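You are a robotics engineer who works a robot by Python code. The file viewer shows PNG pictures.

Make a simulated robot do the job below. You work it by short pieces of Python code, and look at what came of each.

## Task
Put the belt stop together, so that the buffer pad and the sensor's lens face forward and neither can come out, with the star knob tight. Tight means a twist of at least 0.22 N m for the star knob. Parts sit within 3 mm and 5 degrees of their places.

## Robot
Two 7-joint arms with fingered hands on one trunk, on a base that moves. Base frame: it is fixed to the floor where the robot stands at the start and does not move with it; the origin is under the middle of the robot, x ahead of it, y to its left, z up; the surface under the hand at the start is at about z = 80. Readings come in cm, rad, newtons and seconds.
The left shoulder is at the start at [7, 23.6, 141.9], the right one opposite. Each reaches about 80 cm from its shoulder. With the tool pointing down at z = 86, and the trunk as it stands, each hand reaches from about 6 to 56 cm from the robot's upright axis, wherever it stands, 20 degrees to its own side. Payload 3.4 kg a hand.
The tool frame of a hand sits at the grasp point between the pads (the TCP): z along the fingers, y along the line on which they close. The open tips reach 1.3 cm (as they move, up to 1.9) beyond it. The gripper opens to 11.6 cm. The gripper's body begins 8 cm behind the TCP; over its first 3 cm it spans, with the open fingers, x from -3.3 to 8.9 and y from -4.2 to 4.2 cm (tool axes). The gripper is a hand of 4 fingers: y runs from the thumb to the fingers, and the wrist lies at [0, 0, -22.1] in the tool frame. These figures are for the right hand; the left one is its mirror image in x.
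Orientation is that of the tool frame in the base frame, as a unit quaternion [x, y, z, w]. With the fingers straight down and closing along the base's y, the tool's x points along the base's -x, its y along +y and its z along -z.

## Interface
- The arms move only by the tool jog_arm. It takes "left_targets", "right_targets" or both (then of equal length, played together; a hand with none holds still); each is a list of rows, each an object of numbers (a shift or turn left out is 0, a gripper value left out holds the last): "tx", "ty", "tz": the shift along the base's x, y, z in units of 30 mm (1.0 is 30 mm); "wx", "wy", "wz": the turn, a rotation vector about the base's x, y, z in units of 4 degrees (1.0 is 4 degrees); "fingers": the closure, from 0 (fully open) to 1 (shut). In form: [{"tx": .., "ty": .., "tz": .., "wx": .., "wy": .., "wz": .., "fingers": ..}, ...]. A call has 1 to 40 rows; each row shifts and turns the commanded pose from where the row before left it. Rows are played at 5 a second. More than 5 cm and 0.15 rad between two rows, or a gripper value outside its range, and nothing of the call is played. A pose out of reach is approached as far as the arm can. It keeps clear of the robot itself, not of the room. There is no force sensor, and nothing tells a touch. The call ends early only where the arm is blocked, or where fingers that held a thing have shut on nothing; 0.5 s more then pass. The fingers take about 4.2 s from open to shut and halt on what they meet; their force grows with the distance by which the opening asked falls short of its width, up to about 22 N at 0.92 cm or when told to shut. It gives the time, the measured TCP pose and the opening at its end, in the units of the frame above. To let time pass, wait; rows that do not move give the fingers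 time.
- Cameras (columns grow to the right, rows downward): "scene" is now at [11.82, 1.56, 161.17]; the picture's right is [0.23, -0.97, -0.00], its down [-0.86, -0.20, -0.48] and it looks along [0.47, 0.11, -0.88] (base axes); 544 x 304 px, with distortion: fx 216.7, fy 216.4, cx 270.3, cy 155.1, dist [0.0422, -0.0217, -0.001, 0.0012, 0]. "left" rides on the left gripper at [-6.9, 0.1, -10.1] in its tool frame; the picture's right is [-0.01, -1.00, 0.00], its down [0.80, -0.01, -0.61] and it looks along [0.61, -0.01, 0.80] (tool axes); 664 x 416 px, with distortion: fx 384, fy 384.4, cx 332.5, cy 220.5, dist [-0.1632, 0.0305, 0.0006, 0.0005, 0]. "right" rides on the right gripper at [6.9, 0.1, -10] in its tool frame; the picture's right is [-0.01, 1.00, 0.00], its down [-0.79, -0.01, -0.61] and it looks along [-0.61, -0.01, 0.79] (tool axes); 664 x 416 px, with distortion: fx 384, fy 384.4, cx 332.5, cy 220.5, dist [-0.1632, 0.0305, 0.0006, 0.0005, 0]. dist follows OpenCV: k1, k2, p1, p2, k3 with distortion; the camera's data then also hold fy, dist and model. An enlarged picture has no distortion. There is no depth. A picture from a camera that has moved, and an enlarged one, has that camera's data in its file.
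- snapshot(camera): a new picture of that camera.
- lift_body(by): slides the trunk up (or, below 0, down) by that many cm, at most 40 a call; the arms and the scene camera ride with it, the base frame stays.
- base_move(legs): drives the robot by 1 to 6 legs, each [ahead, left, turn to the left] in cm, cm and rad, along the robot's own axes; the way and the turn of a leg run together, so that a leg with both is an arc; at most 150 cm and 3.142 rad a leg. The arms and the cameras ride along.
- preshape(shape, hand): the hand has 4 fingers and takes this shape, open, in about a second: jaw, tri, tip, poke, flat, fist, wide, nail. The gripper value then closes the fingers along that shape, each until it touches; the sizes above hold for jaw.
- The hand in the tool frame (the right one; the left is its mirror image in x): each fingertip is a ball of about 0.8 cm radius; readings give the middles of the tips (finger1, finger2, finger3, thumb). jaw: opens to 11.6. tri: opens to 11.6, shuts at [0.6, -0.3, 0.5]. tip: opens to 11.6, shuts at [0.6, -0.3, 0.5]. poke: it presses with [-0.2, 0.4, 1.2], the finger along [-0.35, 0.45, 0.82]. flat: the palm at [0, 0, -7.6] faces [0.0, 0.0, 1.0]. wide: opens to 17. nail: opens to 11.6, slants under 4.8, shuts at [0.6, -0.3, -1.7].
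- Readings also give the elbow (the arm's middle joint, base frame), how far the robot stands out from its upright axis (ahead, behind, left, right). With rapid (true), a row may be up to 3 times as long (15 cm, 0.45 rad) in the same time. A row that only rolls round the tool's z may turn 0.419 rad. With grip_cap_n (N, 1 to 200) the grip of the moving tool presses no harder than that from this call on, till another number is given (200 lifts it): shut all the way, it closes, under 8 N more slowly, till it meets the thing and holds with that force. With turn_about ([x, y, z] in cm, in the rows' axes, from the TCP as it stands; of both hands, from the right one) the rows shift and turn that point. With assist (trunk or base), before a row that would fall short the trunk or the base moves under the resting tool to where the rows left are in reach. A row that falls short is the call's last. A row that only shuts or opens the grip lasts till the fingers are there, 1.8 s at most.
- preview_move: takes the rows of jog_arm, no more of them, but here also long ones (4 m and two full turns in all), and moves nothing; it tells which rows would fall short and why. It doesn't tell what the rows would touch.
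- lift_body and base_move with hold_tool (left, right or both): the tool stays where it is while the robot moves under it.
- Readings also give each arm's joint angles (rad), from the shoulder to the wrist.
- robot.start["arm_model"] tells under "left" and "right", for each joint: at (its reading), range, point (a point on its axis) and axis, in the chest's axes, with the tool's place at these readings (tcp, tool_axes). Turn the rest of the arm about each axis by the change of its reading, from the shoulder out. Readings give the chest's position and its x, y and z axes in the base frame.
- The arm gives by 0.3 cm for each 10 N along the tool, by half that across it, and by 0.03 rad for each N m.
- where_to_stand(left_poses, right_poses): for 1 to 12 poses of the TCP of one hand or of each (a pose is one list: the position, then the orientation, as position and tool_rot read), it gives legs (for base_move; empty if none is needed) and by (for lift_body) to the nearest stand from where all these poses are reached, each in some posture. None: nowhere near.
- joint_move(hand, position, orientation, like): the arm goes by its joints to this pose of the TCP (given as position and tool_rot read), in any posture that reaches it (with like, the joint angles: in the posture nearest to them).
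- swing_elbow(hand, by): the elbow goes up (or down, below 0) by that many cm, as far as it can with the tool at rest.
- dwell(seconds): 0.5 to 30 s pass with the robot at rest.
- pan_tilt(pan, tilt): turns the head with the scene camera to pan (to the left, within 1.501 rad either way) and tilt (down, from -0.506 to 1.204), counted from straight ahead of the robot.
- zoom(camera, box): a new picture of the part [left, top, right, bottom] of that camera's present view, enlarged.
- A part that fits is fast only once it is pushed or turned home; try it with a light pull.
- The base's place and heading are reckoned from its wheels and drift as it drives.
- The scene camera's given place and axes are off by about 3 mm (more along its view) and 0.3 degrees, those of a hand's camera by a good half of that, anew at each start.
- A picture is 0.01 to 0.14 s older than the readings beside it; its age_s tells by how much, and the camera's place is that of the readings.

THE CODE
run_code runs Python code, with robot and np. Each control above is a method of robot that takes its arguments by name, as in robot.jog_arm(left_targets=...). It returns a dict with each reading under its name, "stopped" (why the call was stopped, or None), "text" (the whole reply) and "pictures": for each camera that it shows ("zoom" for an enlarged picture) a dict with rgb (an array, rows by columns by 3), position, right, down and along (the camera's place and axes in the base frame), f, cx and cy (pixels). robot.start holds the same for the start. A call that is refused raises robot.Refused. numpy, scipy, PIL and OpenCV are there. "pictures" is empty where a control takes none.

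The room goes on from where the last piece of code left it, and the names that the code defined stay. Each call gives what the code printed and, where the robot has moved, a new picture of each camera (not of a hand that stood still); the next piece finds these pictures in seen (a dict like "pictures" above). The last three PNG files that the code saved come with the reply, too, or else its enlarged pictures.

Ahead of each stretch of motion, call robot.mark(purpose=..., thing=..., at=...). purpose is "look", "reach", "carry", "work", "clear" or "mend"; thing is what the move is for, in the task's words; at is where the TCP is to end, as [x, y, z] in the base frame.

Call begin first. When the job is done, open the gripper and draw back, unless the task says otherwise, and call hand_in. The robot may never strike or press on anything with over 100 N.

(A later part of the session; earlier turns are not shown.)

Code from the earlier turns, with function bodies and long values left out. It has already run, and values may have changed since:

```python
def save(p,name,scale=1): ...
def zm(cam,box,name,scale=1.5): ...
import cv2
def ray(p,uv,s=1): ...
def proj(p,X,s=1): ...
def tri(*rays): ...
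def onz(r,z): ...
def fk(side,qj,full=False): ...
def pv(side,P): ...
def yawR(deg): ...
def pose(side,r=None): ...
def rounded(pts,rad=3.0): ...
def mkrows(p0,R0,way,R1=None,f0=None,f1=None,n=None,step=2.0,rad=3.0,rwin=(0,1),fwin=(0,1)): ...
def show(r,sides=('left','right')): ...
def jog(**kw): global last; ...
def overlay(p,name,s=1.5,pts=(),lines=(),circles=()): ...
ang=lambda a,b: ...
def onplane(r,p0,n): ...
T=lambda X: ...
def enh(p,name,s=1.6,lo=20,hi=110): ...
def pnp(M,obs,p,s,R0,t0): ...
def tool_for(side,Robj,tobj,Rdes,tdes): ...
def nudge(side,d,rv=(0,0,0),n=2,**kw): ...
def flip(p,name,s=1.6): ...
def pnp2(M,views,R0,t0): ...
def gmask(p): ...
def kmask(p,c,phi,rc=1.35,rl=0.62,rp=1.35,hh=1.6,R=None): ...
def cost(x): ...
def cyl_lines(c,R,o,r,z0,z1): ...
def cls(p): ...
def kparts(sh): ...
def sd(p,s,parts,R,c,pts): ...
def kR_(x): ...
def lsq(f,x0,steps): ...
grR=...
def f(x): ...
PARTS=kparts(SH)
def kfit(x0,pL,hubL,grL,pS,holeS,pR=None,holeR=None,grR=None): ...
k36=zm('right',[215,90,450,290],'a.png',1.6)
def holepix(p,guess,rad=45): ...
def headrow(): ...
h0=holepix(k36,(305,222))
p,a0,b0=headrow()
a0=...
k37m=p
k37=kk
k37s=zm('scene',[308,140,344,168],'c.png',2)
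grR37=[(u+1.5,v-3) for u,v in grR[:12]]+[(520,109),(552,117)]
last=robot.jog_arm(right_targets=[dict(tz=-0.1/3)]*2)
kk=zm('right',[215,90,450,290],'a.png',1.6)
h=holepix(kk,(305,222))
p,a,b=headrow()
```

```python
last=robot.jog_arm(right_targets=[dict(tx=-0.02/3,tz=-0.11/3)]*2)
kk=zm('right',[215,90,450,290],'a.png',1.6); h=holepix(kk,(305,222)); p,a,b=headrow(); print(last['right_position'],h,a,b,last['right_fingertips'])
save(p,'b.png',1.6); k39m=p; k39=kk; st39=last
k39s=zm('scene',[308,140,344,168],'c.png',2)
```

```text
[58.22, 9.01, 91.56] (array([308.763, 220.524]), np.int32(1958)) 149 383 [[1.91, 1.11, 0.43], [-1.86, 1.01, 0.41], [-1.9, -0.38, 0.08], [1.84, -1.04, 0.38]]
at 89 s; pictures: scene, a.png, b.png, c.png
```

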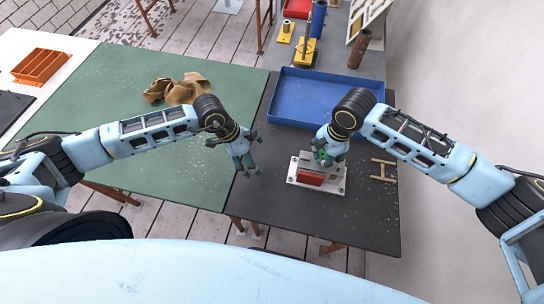

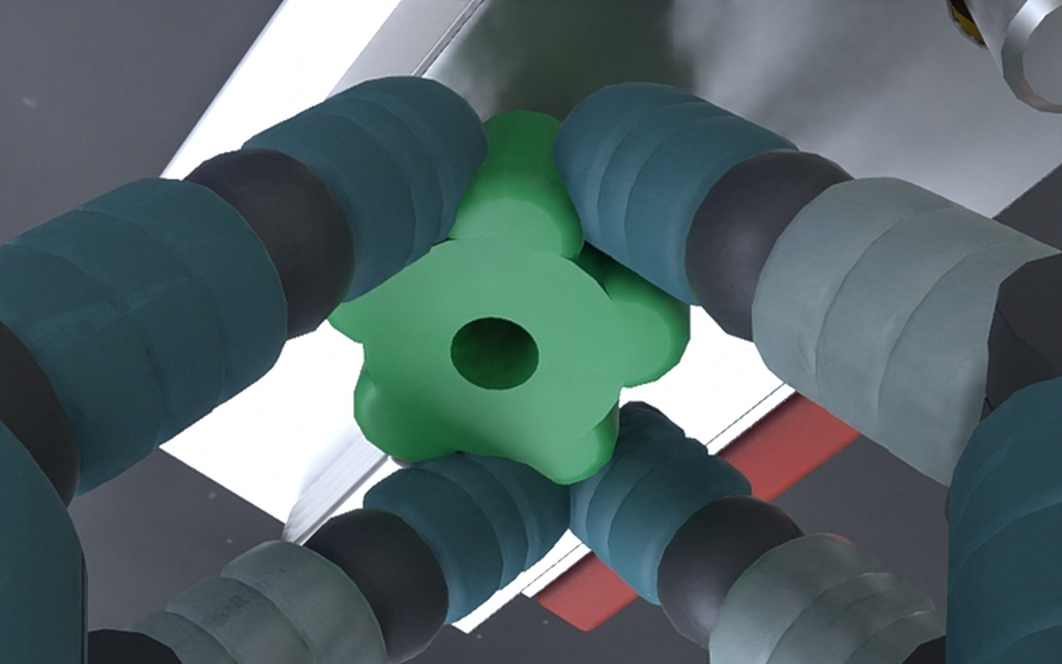

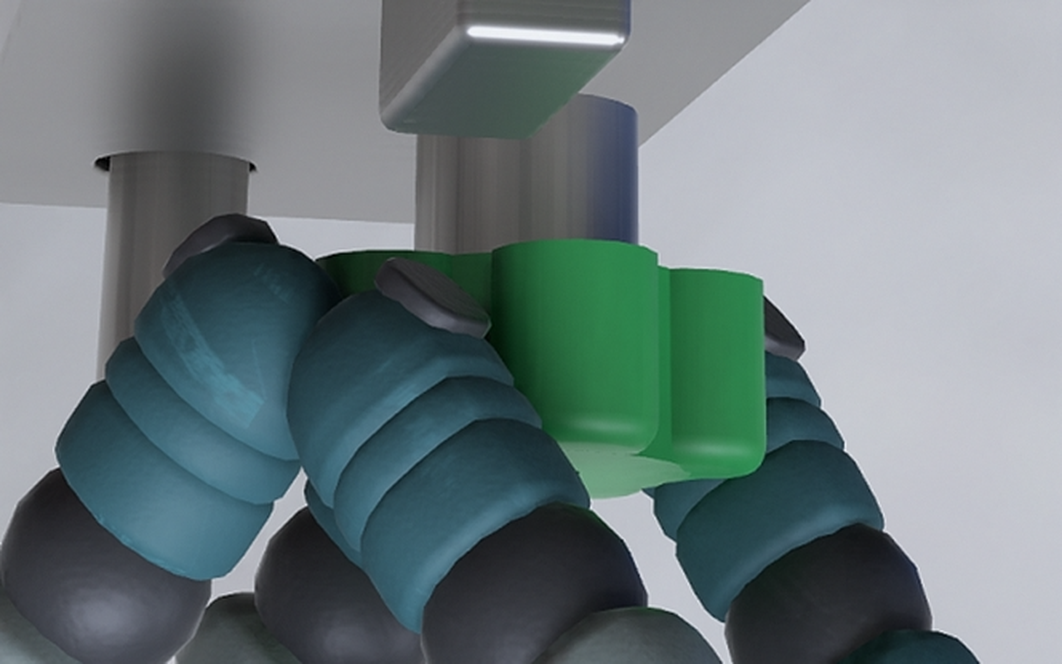

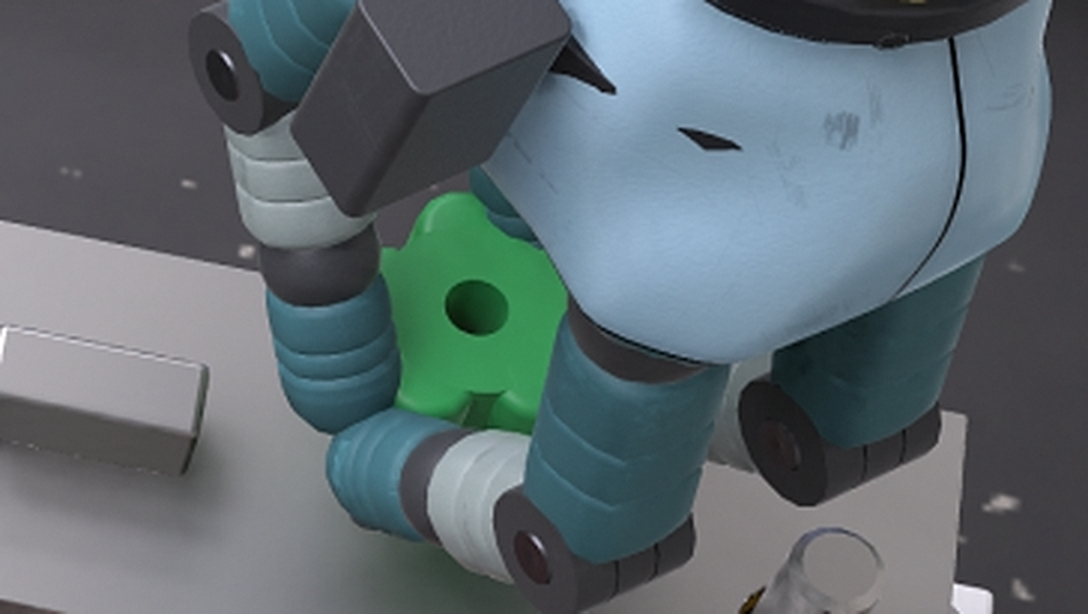

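```python
robot.mark(purpose="work",thing="star knob",at=[58.7,9.0,91.3])
pr,Rr=pose('right'); koff=Rr.inv().apply([0.35,0.10,0])
def turn(deg,n,dz=0,off=None,**kw):
    pr,Rr=pose('right'); ta=Rr.apply(koff if off is None else off)
    return jog(right_targets=[dict(wz=deg/n/4,tz=dz/n/3)]*n,turn_about=[float(v) for v in ta],**kw)
print(robot.preview_move(right_targets=[dict(wz=-2)]*39)['text'])
turn(-104,13,-0.03)
kk=zm('right',[215,90,450,290],'a.png',1.6); h=holepix(kk,(305,222)); p,a,b=headrow(); print(h,a,b); save(p,'b.png',1.6)
ks=zm('scene',[308,140,344,168],'c.png',2)
```

```text
every row is in reach
right fingertips at the last pose, as now bent (base frame): [[60.2, 7.7, 90.7], [56.4, 8.0, 90.9], [56.5, 9.2, 91.3], [60.3, 9.9, 90.9]]
t 92.0 stopped None
right [58.78  9.36 91.59] yaw/ry/rx [25.8   -4.018 -3.67 ] w 0.72 jaw 
  tips [[1.9, 1.09, 0.36], [-1.86, 1.01, 0.41], [-1.85, -0.21, 0.11], [1.84, -1.04, 0.38]] 
  q [0.761, 0.319, -1.068, 1.623, 0.716, -1.759, -1.0] elbow [39.97, -14.27, 110.34]
  out [49.8, 26.3, 51.1, 36.8] chest [13.51, 15.43, 128.85]
(array([307.239, 221.466]), np.int32(1954)) 74 311
at 92 s; pictures: scene, right, a.png, b.png, c.png
```

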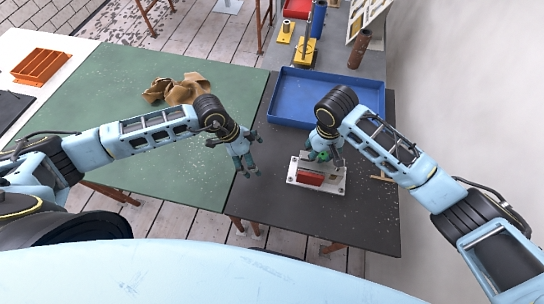

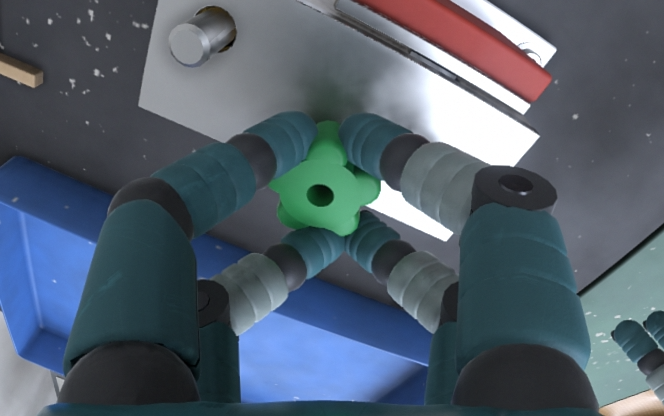

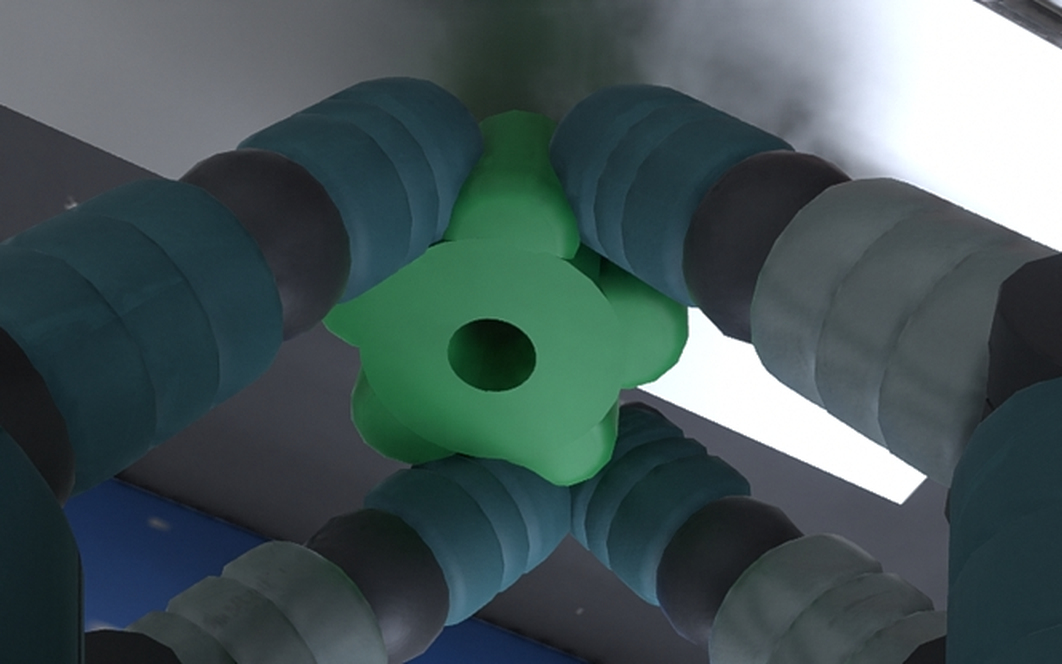

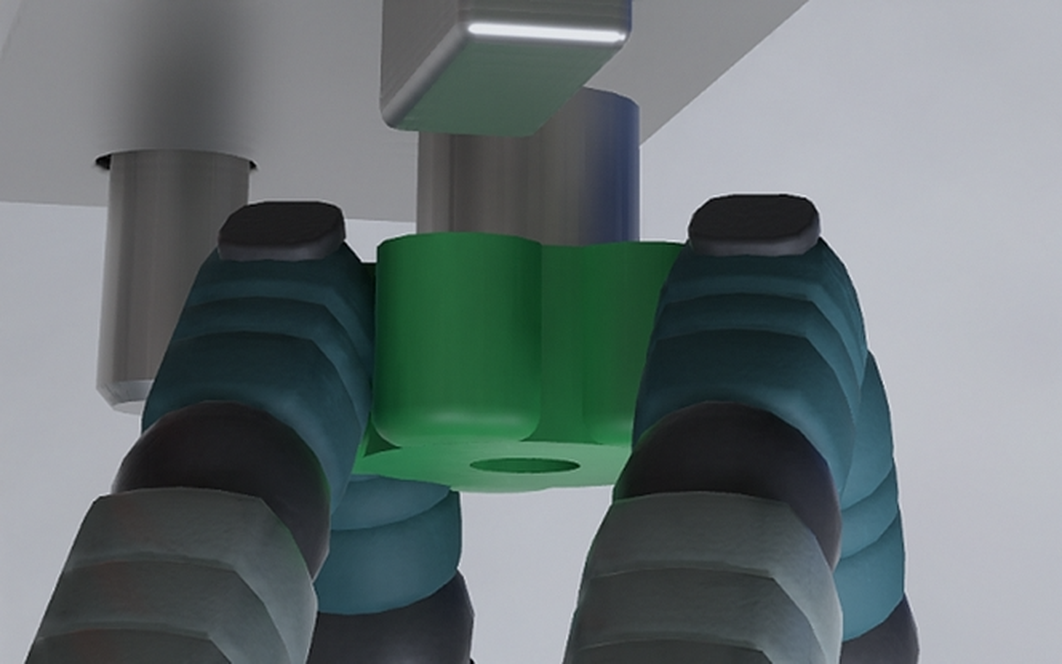

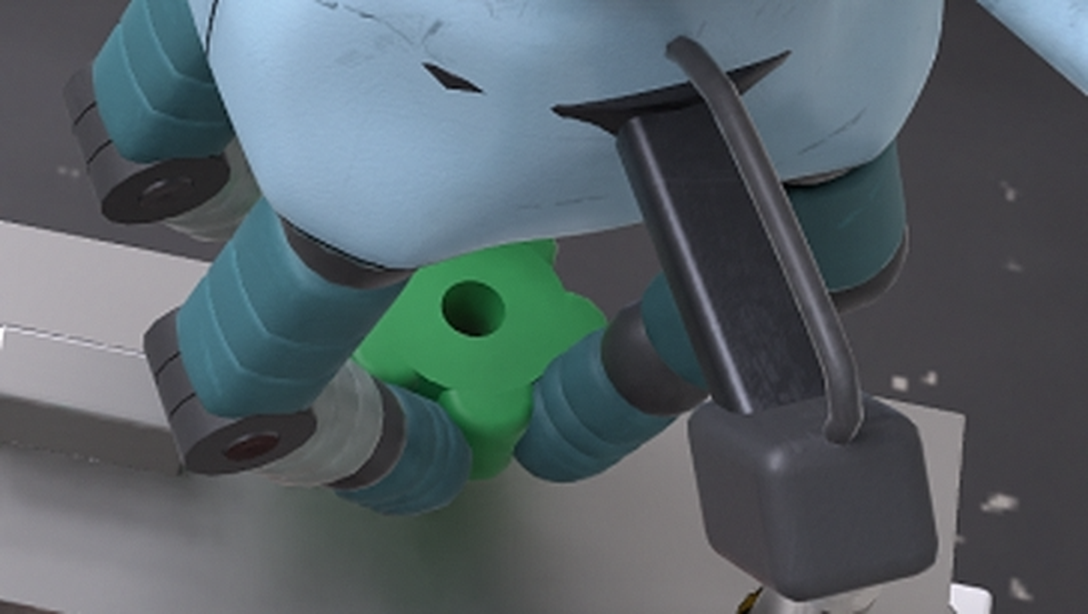

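```python
turn(-208,26,-0.07)
st40=last
k40=zm('right',[215,90,450,290],'a.png',1.6); h=holepix(k40,(305,222)); p,a,b=headrow(); print(h,a,b); save(p,'b.png',1.6); k40m=p
k40s=zm('scene',[308,140,344,168],'c.png',2)
```

```text
t 97.8 stopped None
right [58.32  8.64 91.48] yaw/ry/rx [177.85    1.971   4.966] w 0.72 jaw 
  tips [[1.9, 1.09, 0.36], [-1.86, 1.01, 0.41], [-1.85, -0.21, 0.11], [1.84, -1.04, 0.38]] 
  q [0.33, -0.148, -0.323, 1.613, 0.07, -1.97, 1.991] elbow [31.8, -3.19, 104.34]
  out [55.0, 26.3, 51.1, 29.4] chest [13.53, 15.44, 128.92]
(array([303.898, 217.48 ]), np.int32(1500)) 38 372
at 98 s; pictures: scene, right, a.png, b.png, c.png
```

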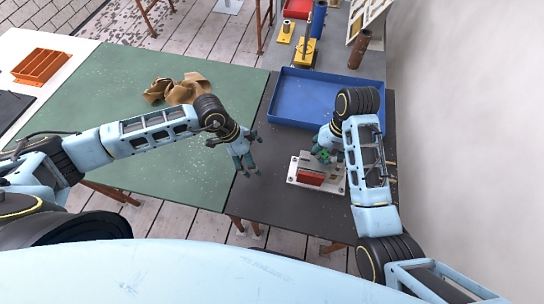

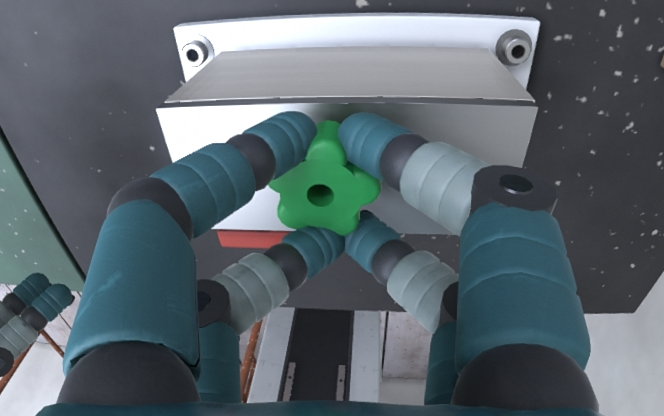

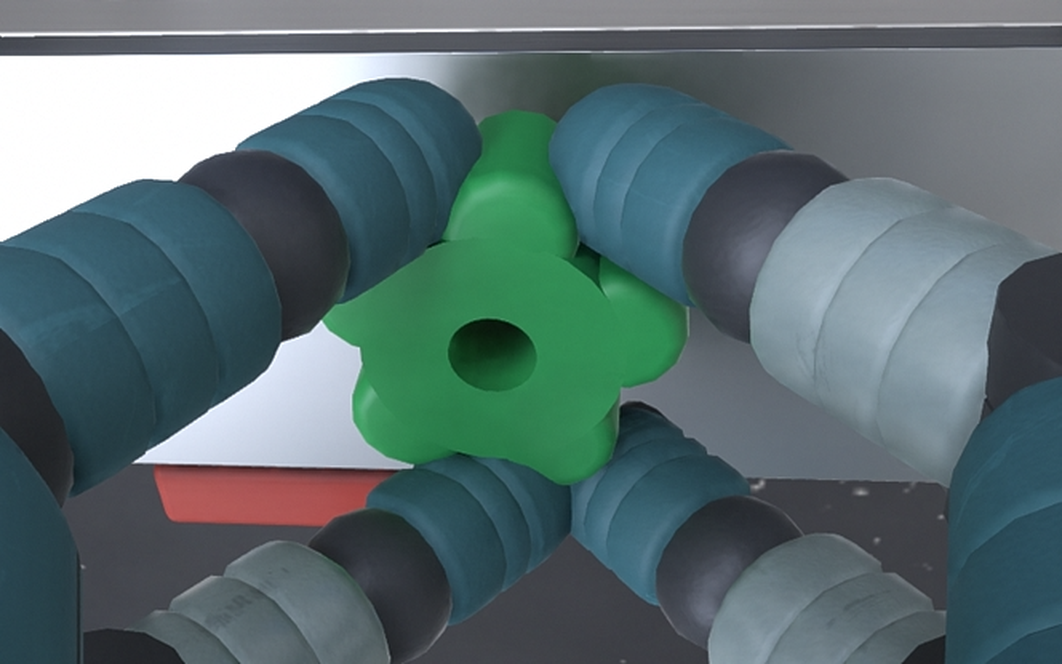

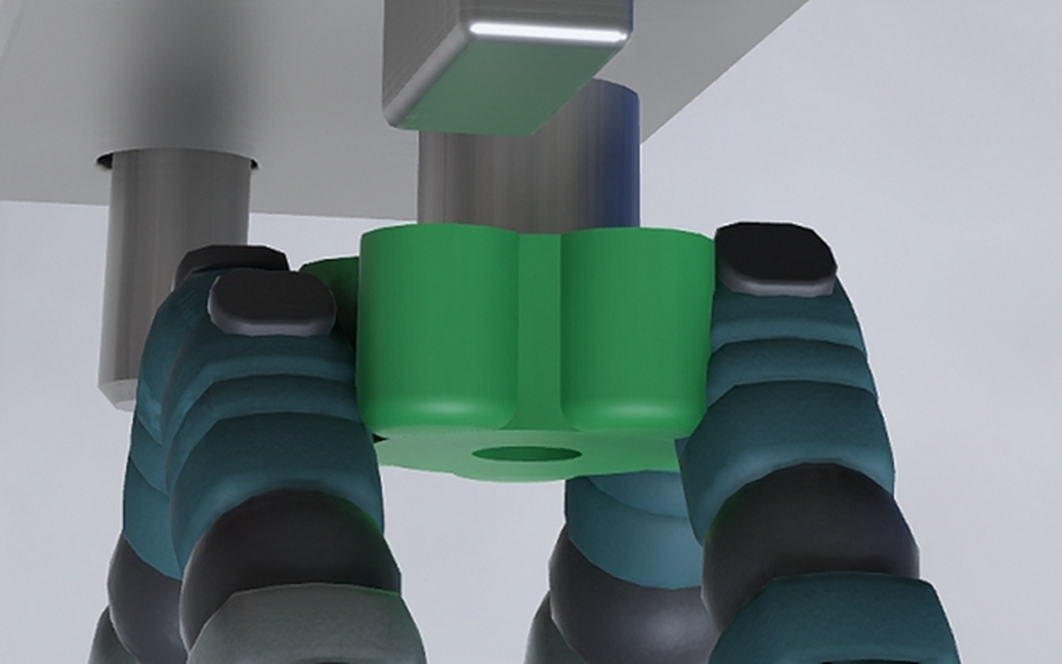

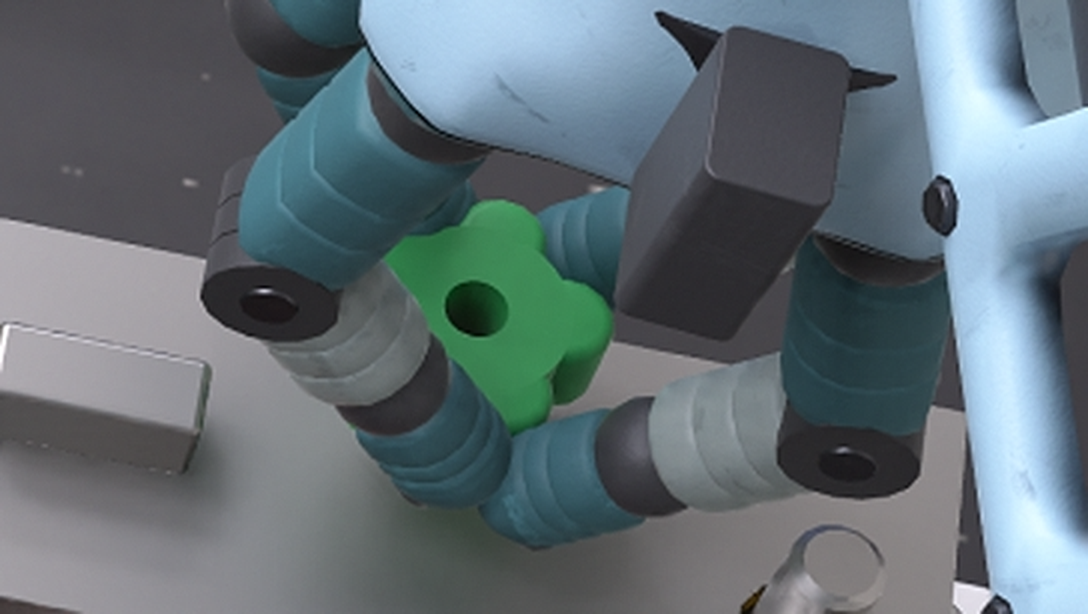

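```python
print('knob top',*tri(ray(k40m,(527,453),1.6),ray(k40s,(476,308),2)))
print('tab top',*tri(ray(k40m,(622,40),1.6),ray(k40s,(6,324),2)))
pv_=robot.preview_move(right_targets=[dict(wz=-2)]*6)['text']; print(pv_)
if pv_.startswith('every row'):
    turn(-48,6,-0.02)
st41=last
k41=zm('right',[215,90,450,290],'a.png',1.6); p,a,b=headrow(); save(p,'b.png',1.6); k41m=p
k41s=zm('scene',[308,140,344,168],'c.png',2)
```

```text
knob top [58.735  8.966 91.658] [0.059 0.059]
tab top [58.037 15.092 89.907] [0.048 0.048]
every row is in reach
right fingertips at the last pose, as now bent (base frame): [[59.0, 6.6, 90.7], [56.6, 9.5, 90.9], [57.5, 10.2, 91.3], [60.6, 7.9, 90.9]]
t 99.6 stopped None
right [58.34  8.98 91.47] yaw/ry/rx [129.993  -2.604   4.226] w 0.77 jaw 
  tips [[1.9, 1.09, 0.36], [-1.86, 1.01, 0.41], [-1.85, -0.21, 0.11], [1.84, -1.04, 0.38]] 
  q [0.276, -0.129, -0.367, 1.693, 0.037, -1.922, 2.848] elbow [30.22, -3.6, 103.31]
  out [51.2, 26.3, 51.1, 29.3] chest [13.6, 15.44, 128.76]
at 100 s; pictures: scene, right, a.png, b.png, c.png
```

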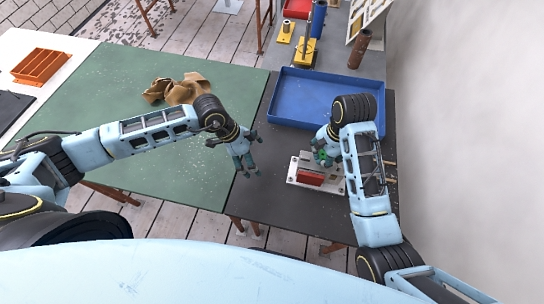

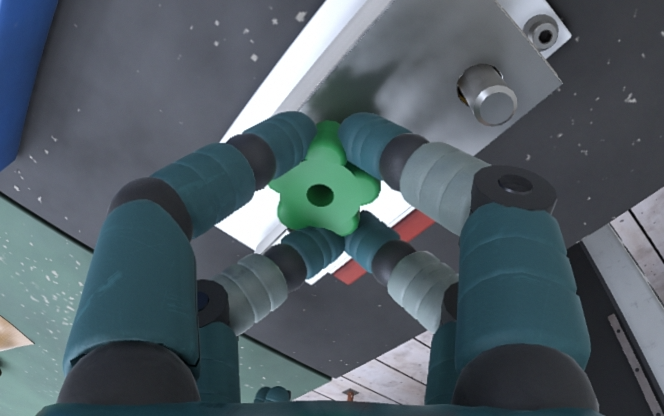

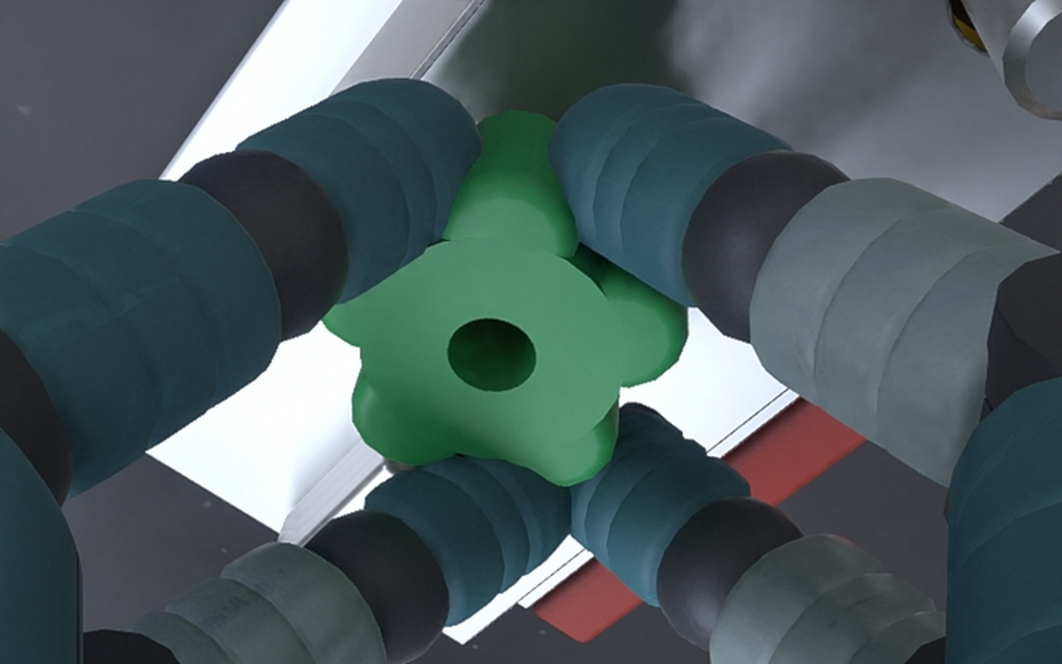

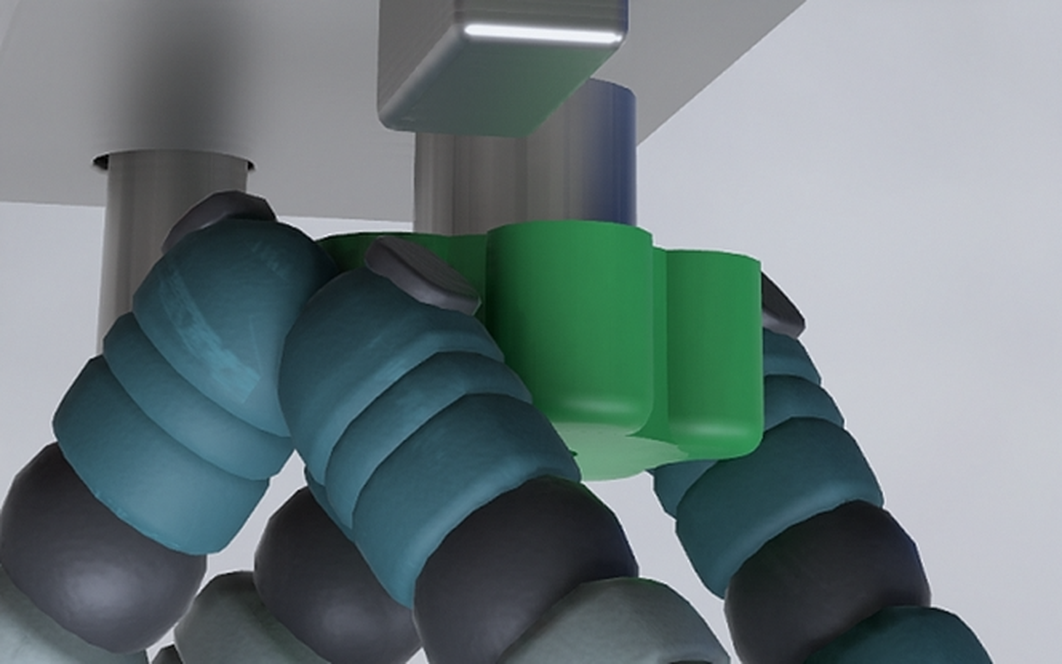

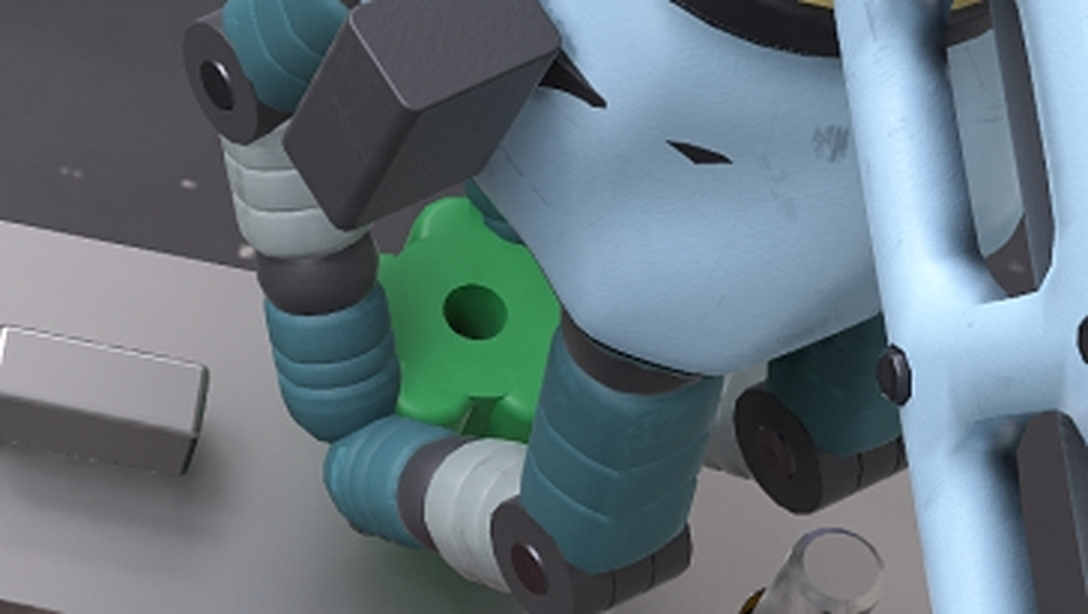

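```python
jog(right_targets=[dict(tz=0.2/3,fingers=0.9),dict(fingers=0.64)]);
pr,Rr=pose('right')
AX=np.array([58.68,8.96])
rows=mkrows(pr,Rr,[[AX[0],AX[1],91.72]],yawR(142),n=3)+[dict(wz=5)]*17
pv_=robot.preview_move(right_targets=rows)['text']; print(pv_)
k42=zm('right',[215,90,450,290],'a.png',1.6); p,a,b=headrow(); save(p,'b.png',1.6)
```

```text
t 101.3 stopped None
right [58.34  8.92 91.54] yaw/ry/rx [129.997  -2.382   4.835] w 4.27 jaw 
  tips [[1.94, 2.87, 0.31], [-1.87, 2.94, 0.42], [-1.87, -2.94, 0.52], [1.91, -2.84, 0.42]] 
  q [0.276, -0.131, -0.36, 1.695, 0.044, -1.925, 2.847] elbow [30.22, -3.6, 103.31]
  out [51.4, 26.3, 51.1, 29.4] chest [13.7, 15.5, 128.92]
every row is in reach
right fingertips at the last pose, as now bent (base frame): [[57.2, 5.8, 91.2], [55.2, 9.0, 91.2], [60.2, 12.1, 91.1], [62.2, 8.8, 91.1]]
at 101 s; pictures: scene, right, a.png, b.png
```

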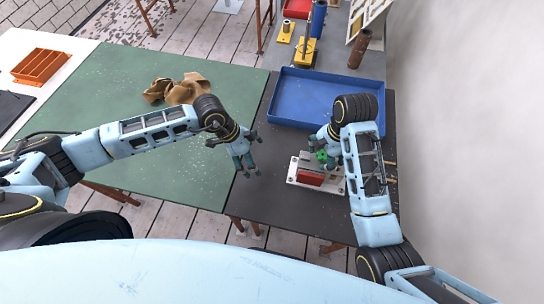

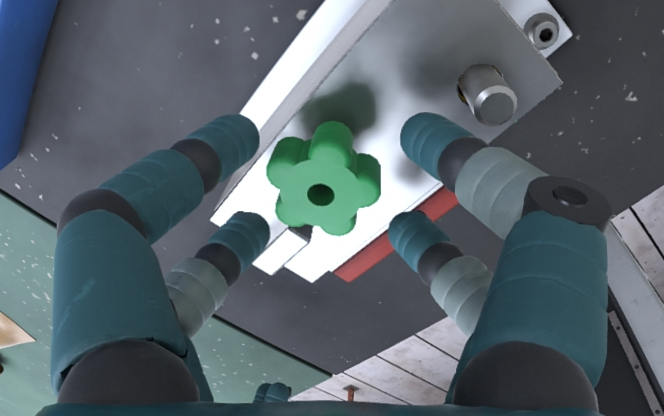

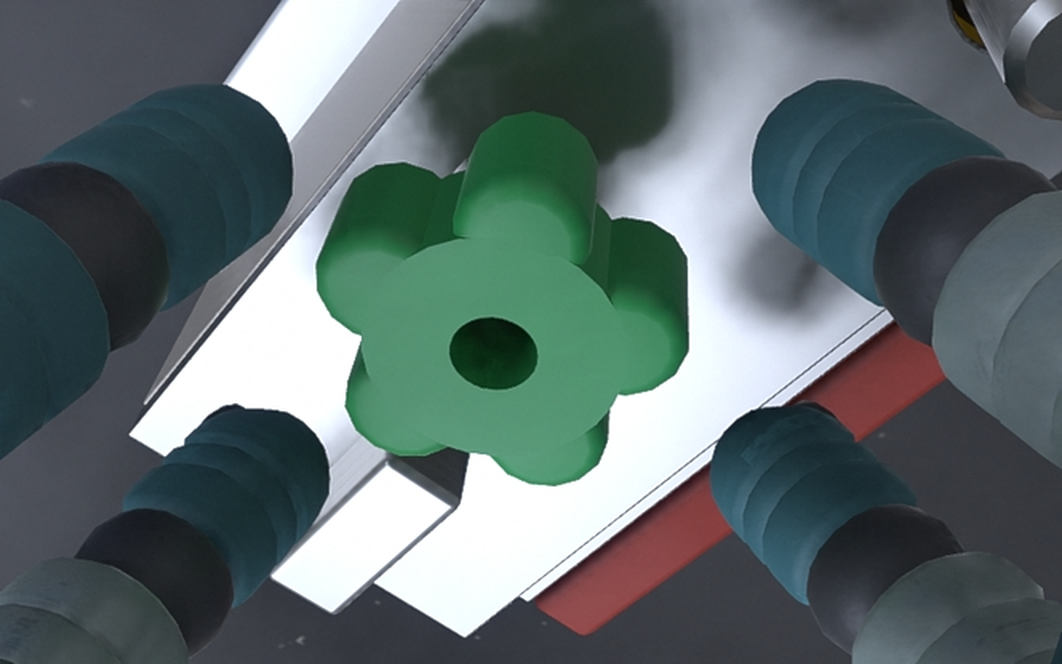

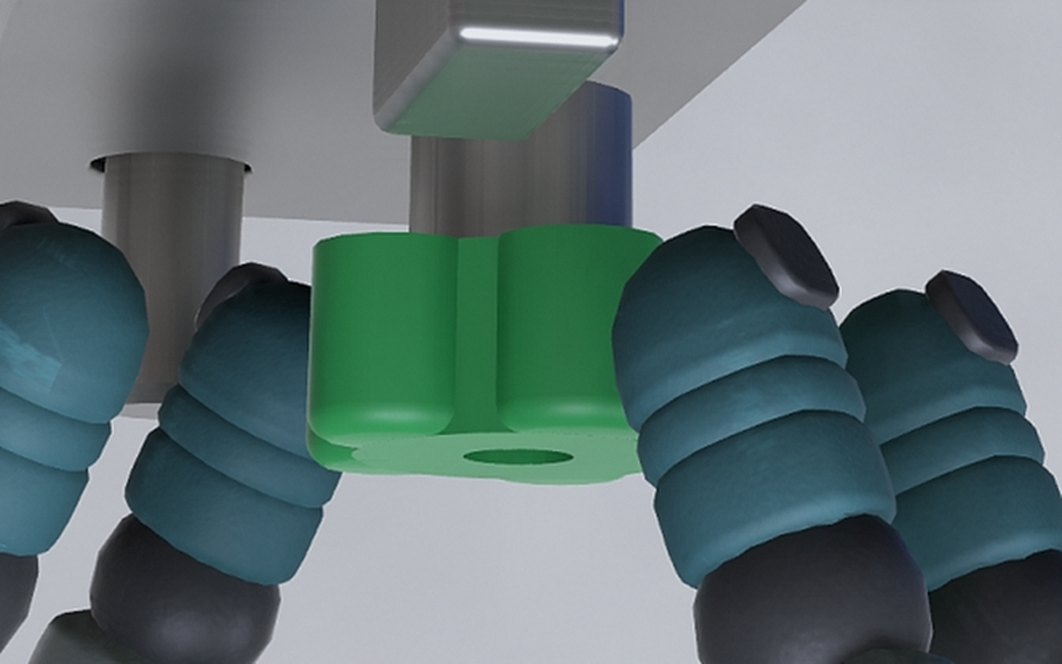

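```python
def cls2(p):
    hsv=cv2.cvtColor(cv2.GaussianBlur(p['rgb'],(3,3),0),cv2.COLOR_RGB2HSV).astype(float)
    g=(hsv[...,0]>55)&(hsv[...,0]<82)&(hsv[...,1]>75)
    n,lab,st,ce=cv2.connectedComponentsWithStats(cv2.morphologyEx(g.astype(np.uint8),cv2.MORPH_OPEN,np.ones((5,5)))); g=lab==1+np.argmax(st[1:,4])
    f=(hsv[...,0]>=88)&(hsv[...,0]<108)&(hsv[...,1]>65)
    f=cv2.morphologyEx(f.astype(np.uint8),cv2.MORPH_OPEN,np.ones((5,5)))
    return g,cv2.dilate(f,np.ones((13,13)))>0
def kphase(p,z,phi0):
    g,f=cls2(p); c=max(cv2.findContours(g.astype(np.uint8),cv2.RETR_EXTERNAL,cv2.CHAIN_APPROX_NONE)[0],key=len)[:,0]
    pts=[q for q in c[::6] if not f[q[1],q[0]]]
    def fn(x):
        r=sd(p,1,PARTS[:6],kR_([0,0,x[3]]),x[:3],pts); return np.r_[np.sign(r)*np.sqrt(2*0.03*(np.sqrt(r*r+0.03**2)-0.03)),0.1*(x[2]-z)]
    o=lsq(fn,[58.7,9.05,z,phi0],[.01,.01,.01,.3]); pr,Rr=pose('right'); xt=Rr.apply([1,0,0]); a=np.degrees(np.arctan2(xt[1],xt[0]))
    rel=(o.x[3]-a+36)%72-36
    print('knob',o.x,'n',len(pts),'rms',np.sqrt(np.mean(o.fun**2)).round(3),'in tool',Rr.inv().apply(o.x[:3]-pr),'lobe vs tool x',round(rel,2)); return o.x,rel
x,rel=kphase(k42,91.55,85)
yaw_t=130+rel; print(yaw_t)
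if abs(rel+9)<5:
    rows=mkrows(pr,Rr,[[AX[0],AX[1],91.74]],yawR(yaw_t+20),n=3)+[dict(wz=5)]*17
    jog(right_targets=rows);
    st43=last; k43=zm('right',[215,90,450,290],'a.png',1.6); p,a,b=headrow(); save(p,'b.png',1.6)
    x,rel=kphase(k43,91.55,x[3])
```

```text
knob [58.757  9.276 91.241 80.992] n 122 rms 0.018 in tool [ 0.006 -0.521  0.345] lobe vs tool x -13.0
117.00099494000463
t 105.8 stopped None
right [58.7   8.94 91.85] yaw/ry/rx [117.168   0.022  -0.255] w 4.26 jaw 
  tips [[1.94, 2.87, 0.31], [-1.87, 2.94, 0.42], [-1.87, -2.94, 0.52], [1.91, -2.84, 0.42]] 
  q [1.044, 0.443, -1.379, 1.611, 1.094, -1.545, -2.485] elbow [43.0, -17.26, 116.33]
  out [52.2, 26.3, 51.1, 39.4] chest [13.73, 15.46, 128.87]
knob [58.796  9.188 91.491 80.891] n 119 rms 0.02 in tool [-0.178 -0.2    0.358] lobe vs tool x -0.28
at 106 s; pictures: scene, right, a.png, b.png
```

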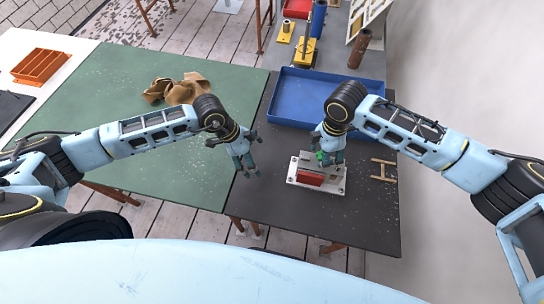

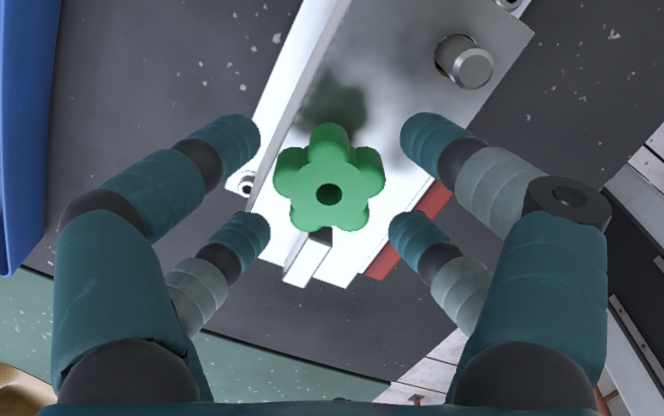

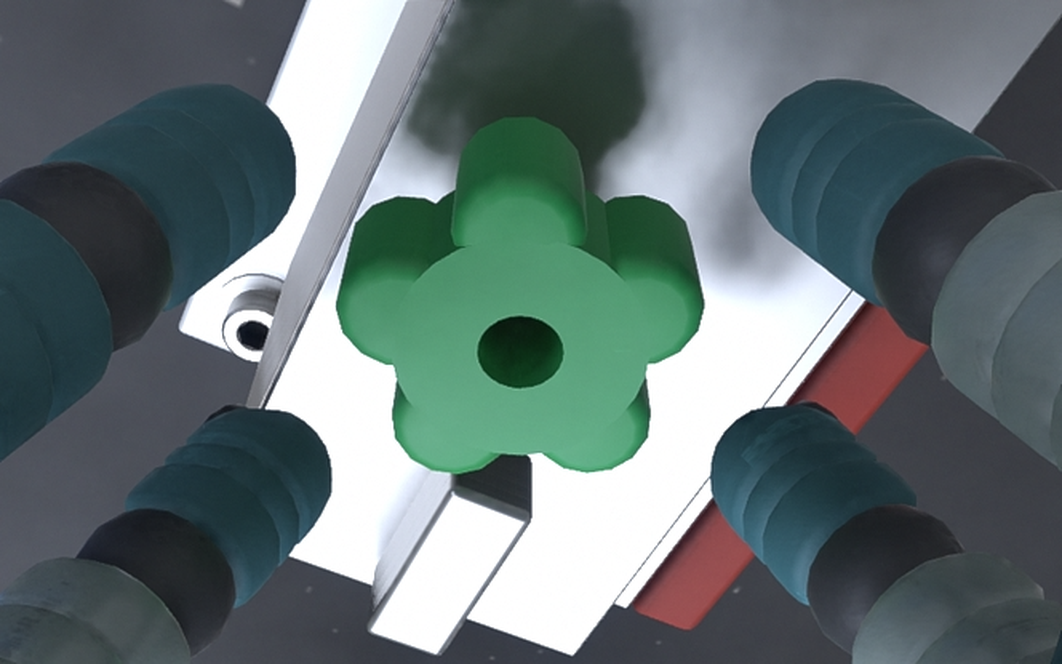

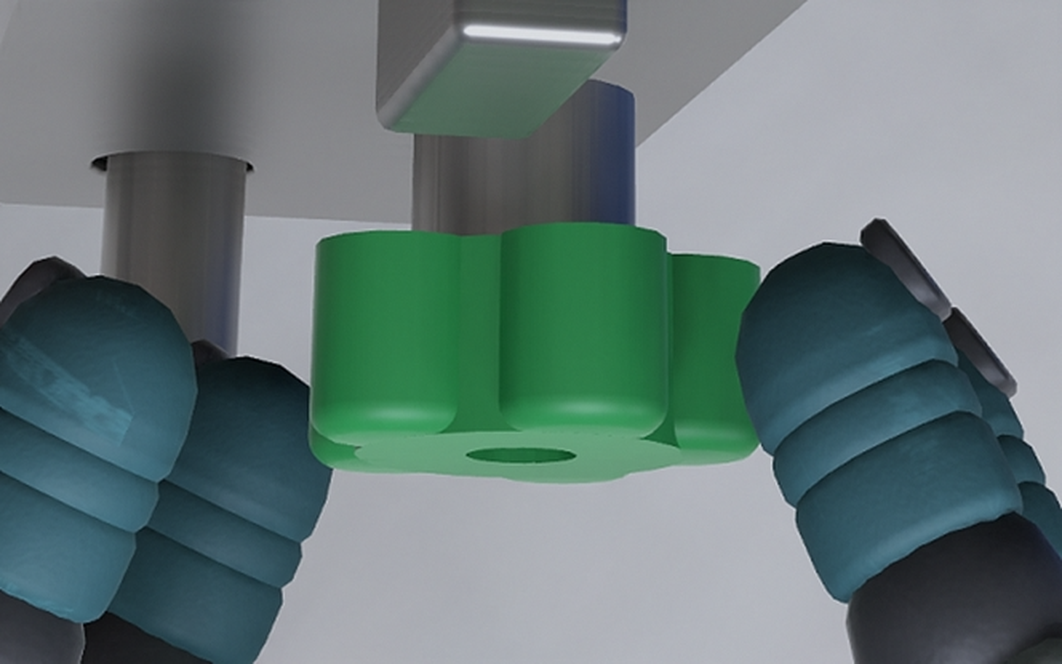

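```python
jog(right_targets=[dict(tz=-0.2/3,fingers=0.7),dict(tz=-0.2/3,fingers=0.75),dict(fingers=1.0)],grip_cap_n=12);
k44=zm('right',[215,90,450,290],'a.png',1.6); p,a,b=headrow(); save(p,'b.png',1.6); st44=last
x,rel=kphase(k44,91.55,x[3])
```

```text
t 108.2 stopped None
right [58.65  8.99 91.48] yaw/ry/rx [117.07    0.12   -0.195] w 1.0 jaw 
  tips [[1.94, 0.96, 0.44], [-1.9, 1.59, 0.46], [-1.86, -1.53, 0.37], [1.89, -1.03, 0.4]] 
  q [1.049, 0.442, -1.401, 1.599, 1.098, -1.522, -2.48] elbow [43.67, -17.07, 116.55]
  out [51.1, 26.3, 51.1, 39.3] chest [13.63, 15.34, 129.0]
knob [58.759  9.222 91.47  81.645] n 44 rms 0.019 in tool [-0.157 -0.202  0.009] lobe vs tool x 0.57
at 108 s; pictures: scene, right, a.png, b.png
```

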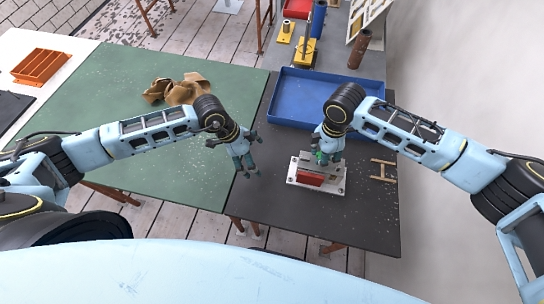

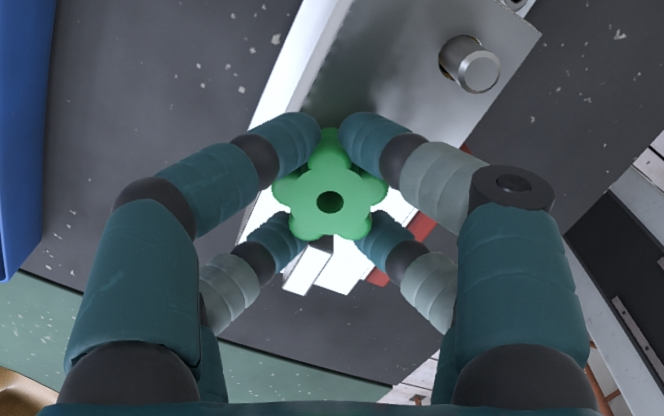

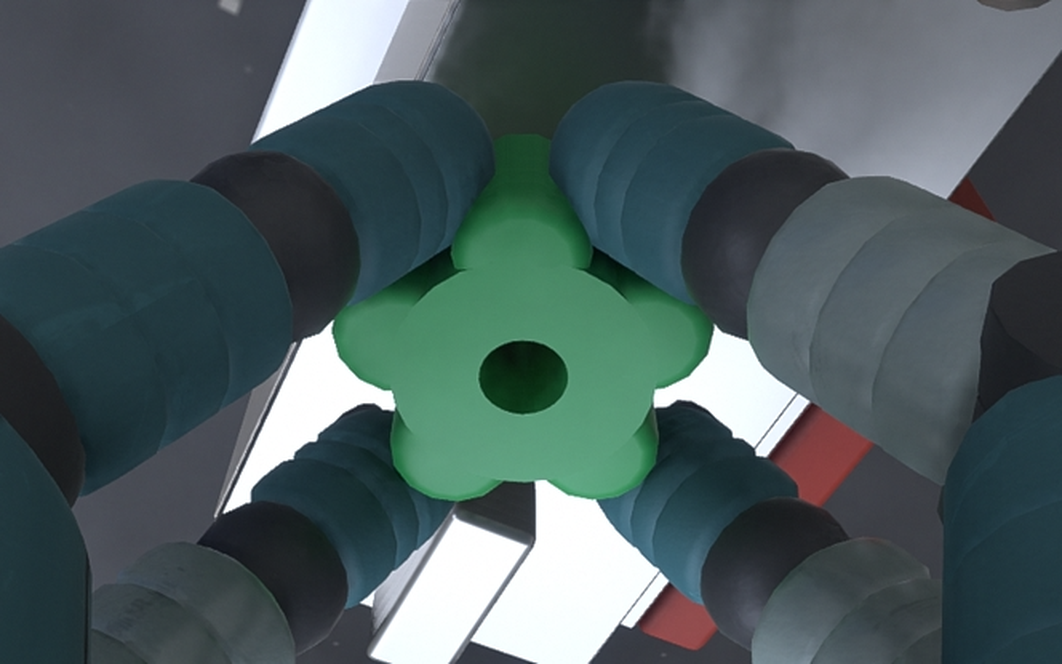

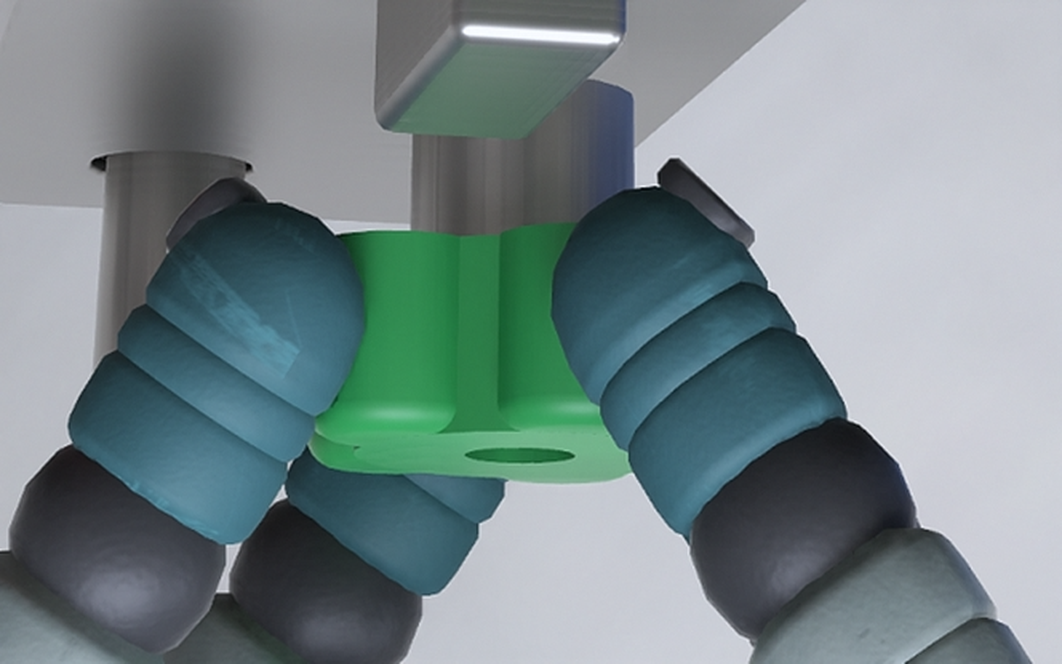

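```python
rows=[dict(wz=-8.5/4,tz=-0.13/40/3)]*40
pv_=robot.preview_move(right_targets=rows)['text']; print(pv_)
if pv_.startswith('every row'):
    jog(right_targets=rows);
    st45=last; k45=zm('right',[215,90,450,290],'a.png',1.6); p,a,b=headrow(); save(p,'b.png',1.6); k45m=p
    x,rel=kphase(k45,91.4,x[3]-340)
    k45s=zm('scene',[308,140,344,168],'c.png',2)
```

```text
every row is in reach
right fingertips at the last pose, as now bent (base frame): [[59.4, 6.9, 90.9], [56.2, 9.0, 90.9], [58.3, 11.3, 90.9], [60.8, 8.3, 90.9]]
t 116.8 stopped None
right [58.75  9.01 91.25] yaw/ry/rx [137.036   0.469   0.061] w 1.0 jaw 
  tips [[1.94, 0.96, 0.44], [-1.9, 1.59, 0.46], [-1.86, -1.53, 0.37], [1.95, -1.14, 0.37]] 
  q [0.354, -0.117, -0.419, 1.595, 0.049, -1.967, 2.775] elbow [32.18, -3.95, 104.56]
  out [53.0, 26.3, 51.1, 29.3] chest [13.71, 15.47, 128.98]
knob [  58.714    9.119   91.269 -258.095] n 44 rms 0.016 in tool [-0.101 -0.055 -0.019] lobe vs tool x 0.87
at 117 s; pictures: scene, right, a.png, b.png, c.png
```

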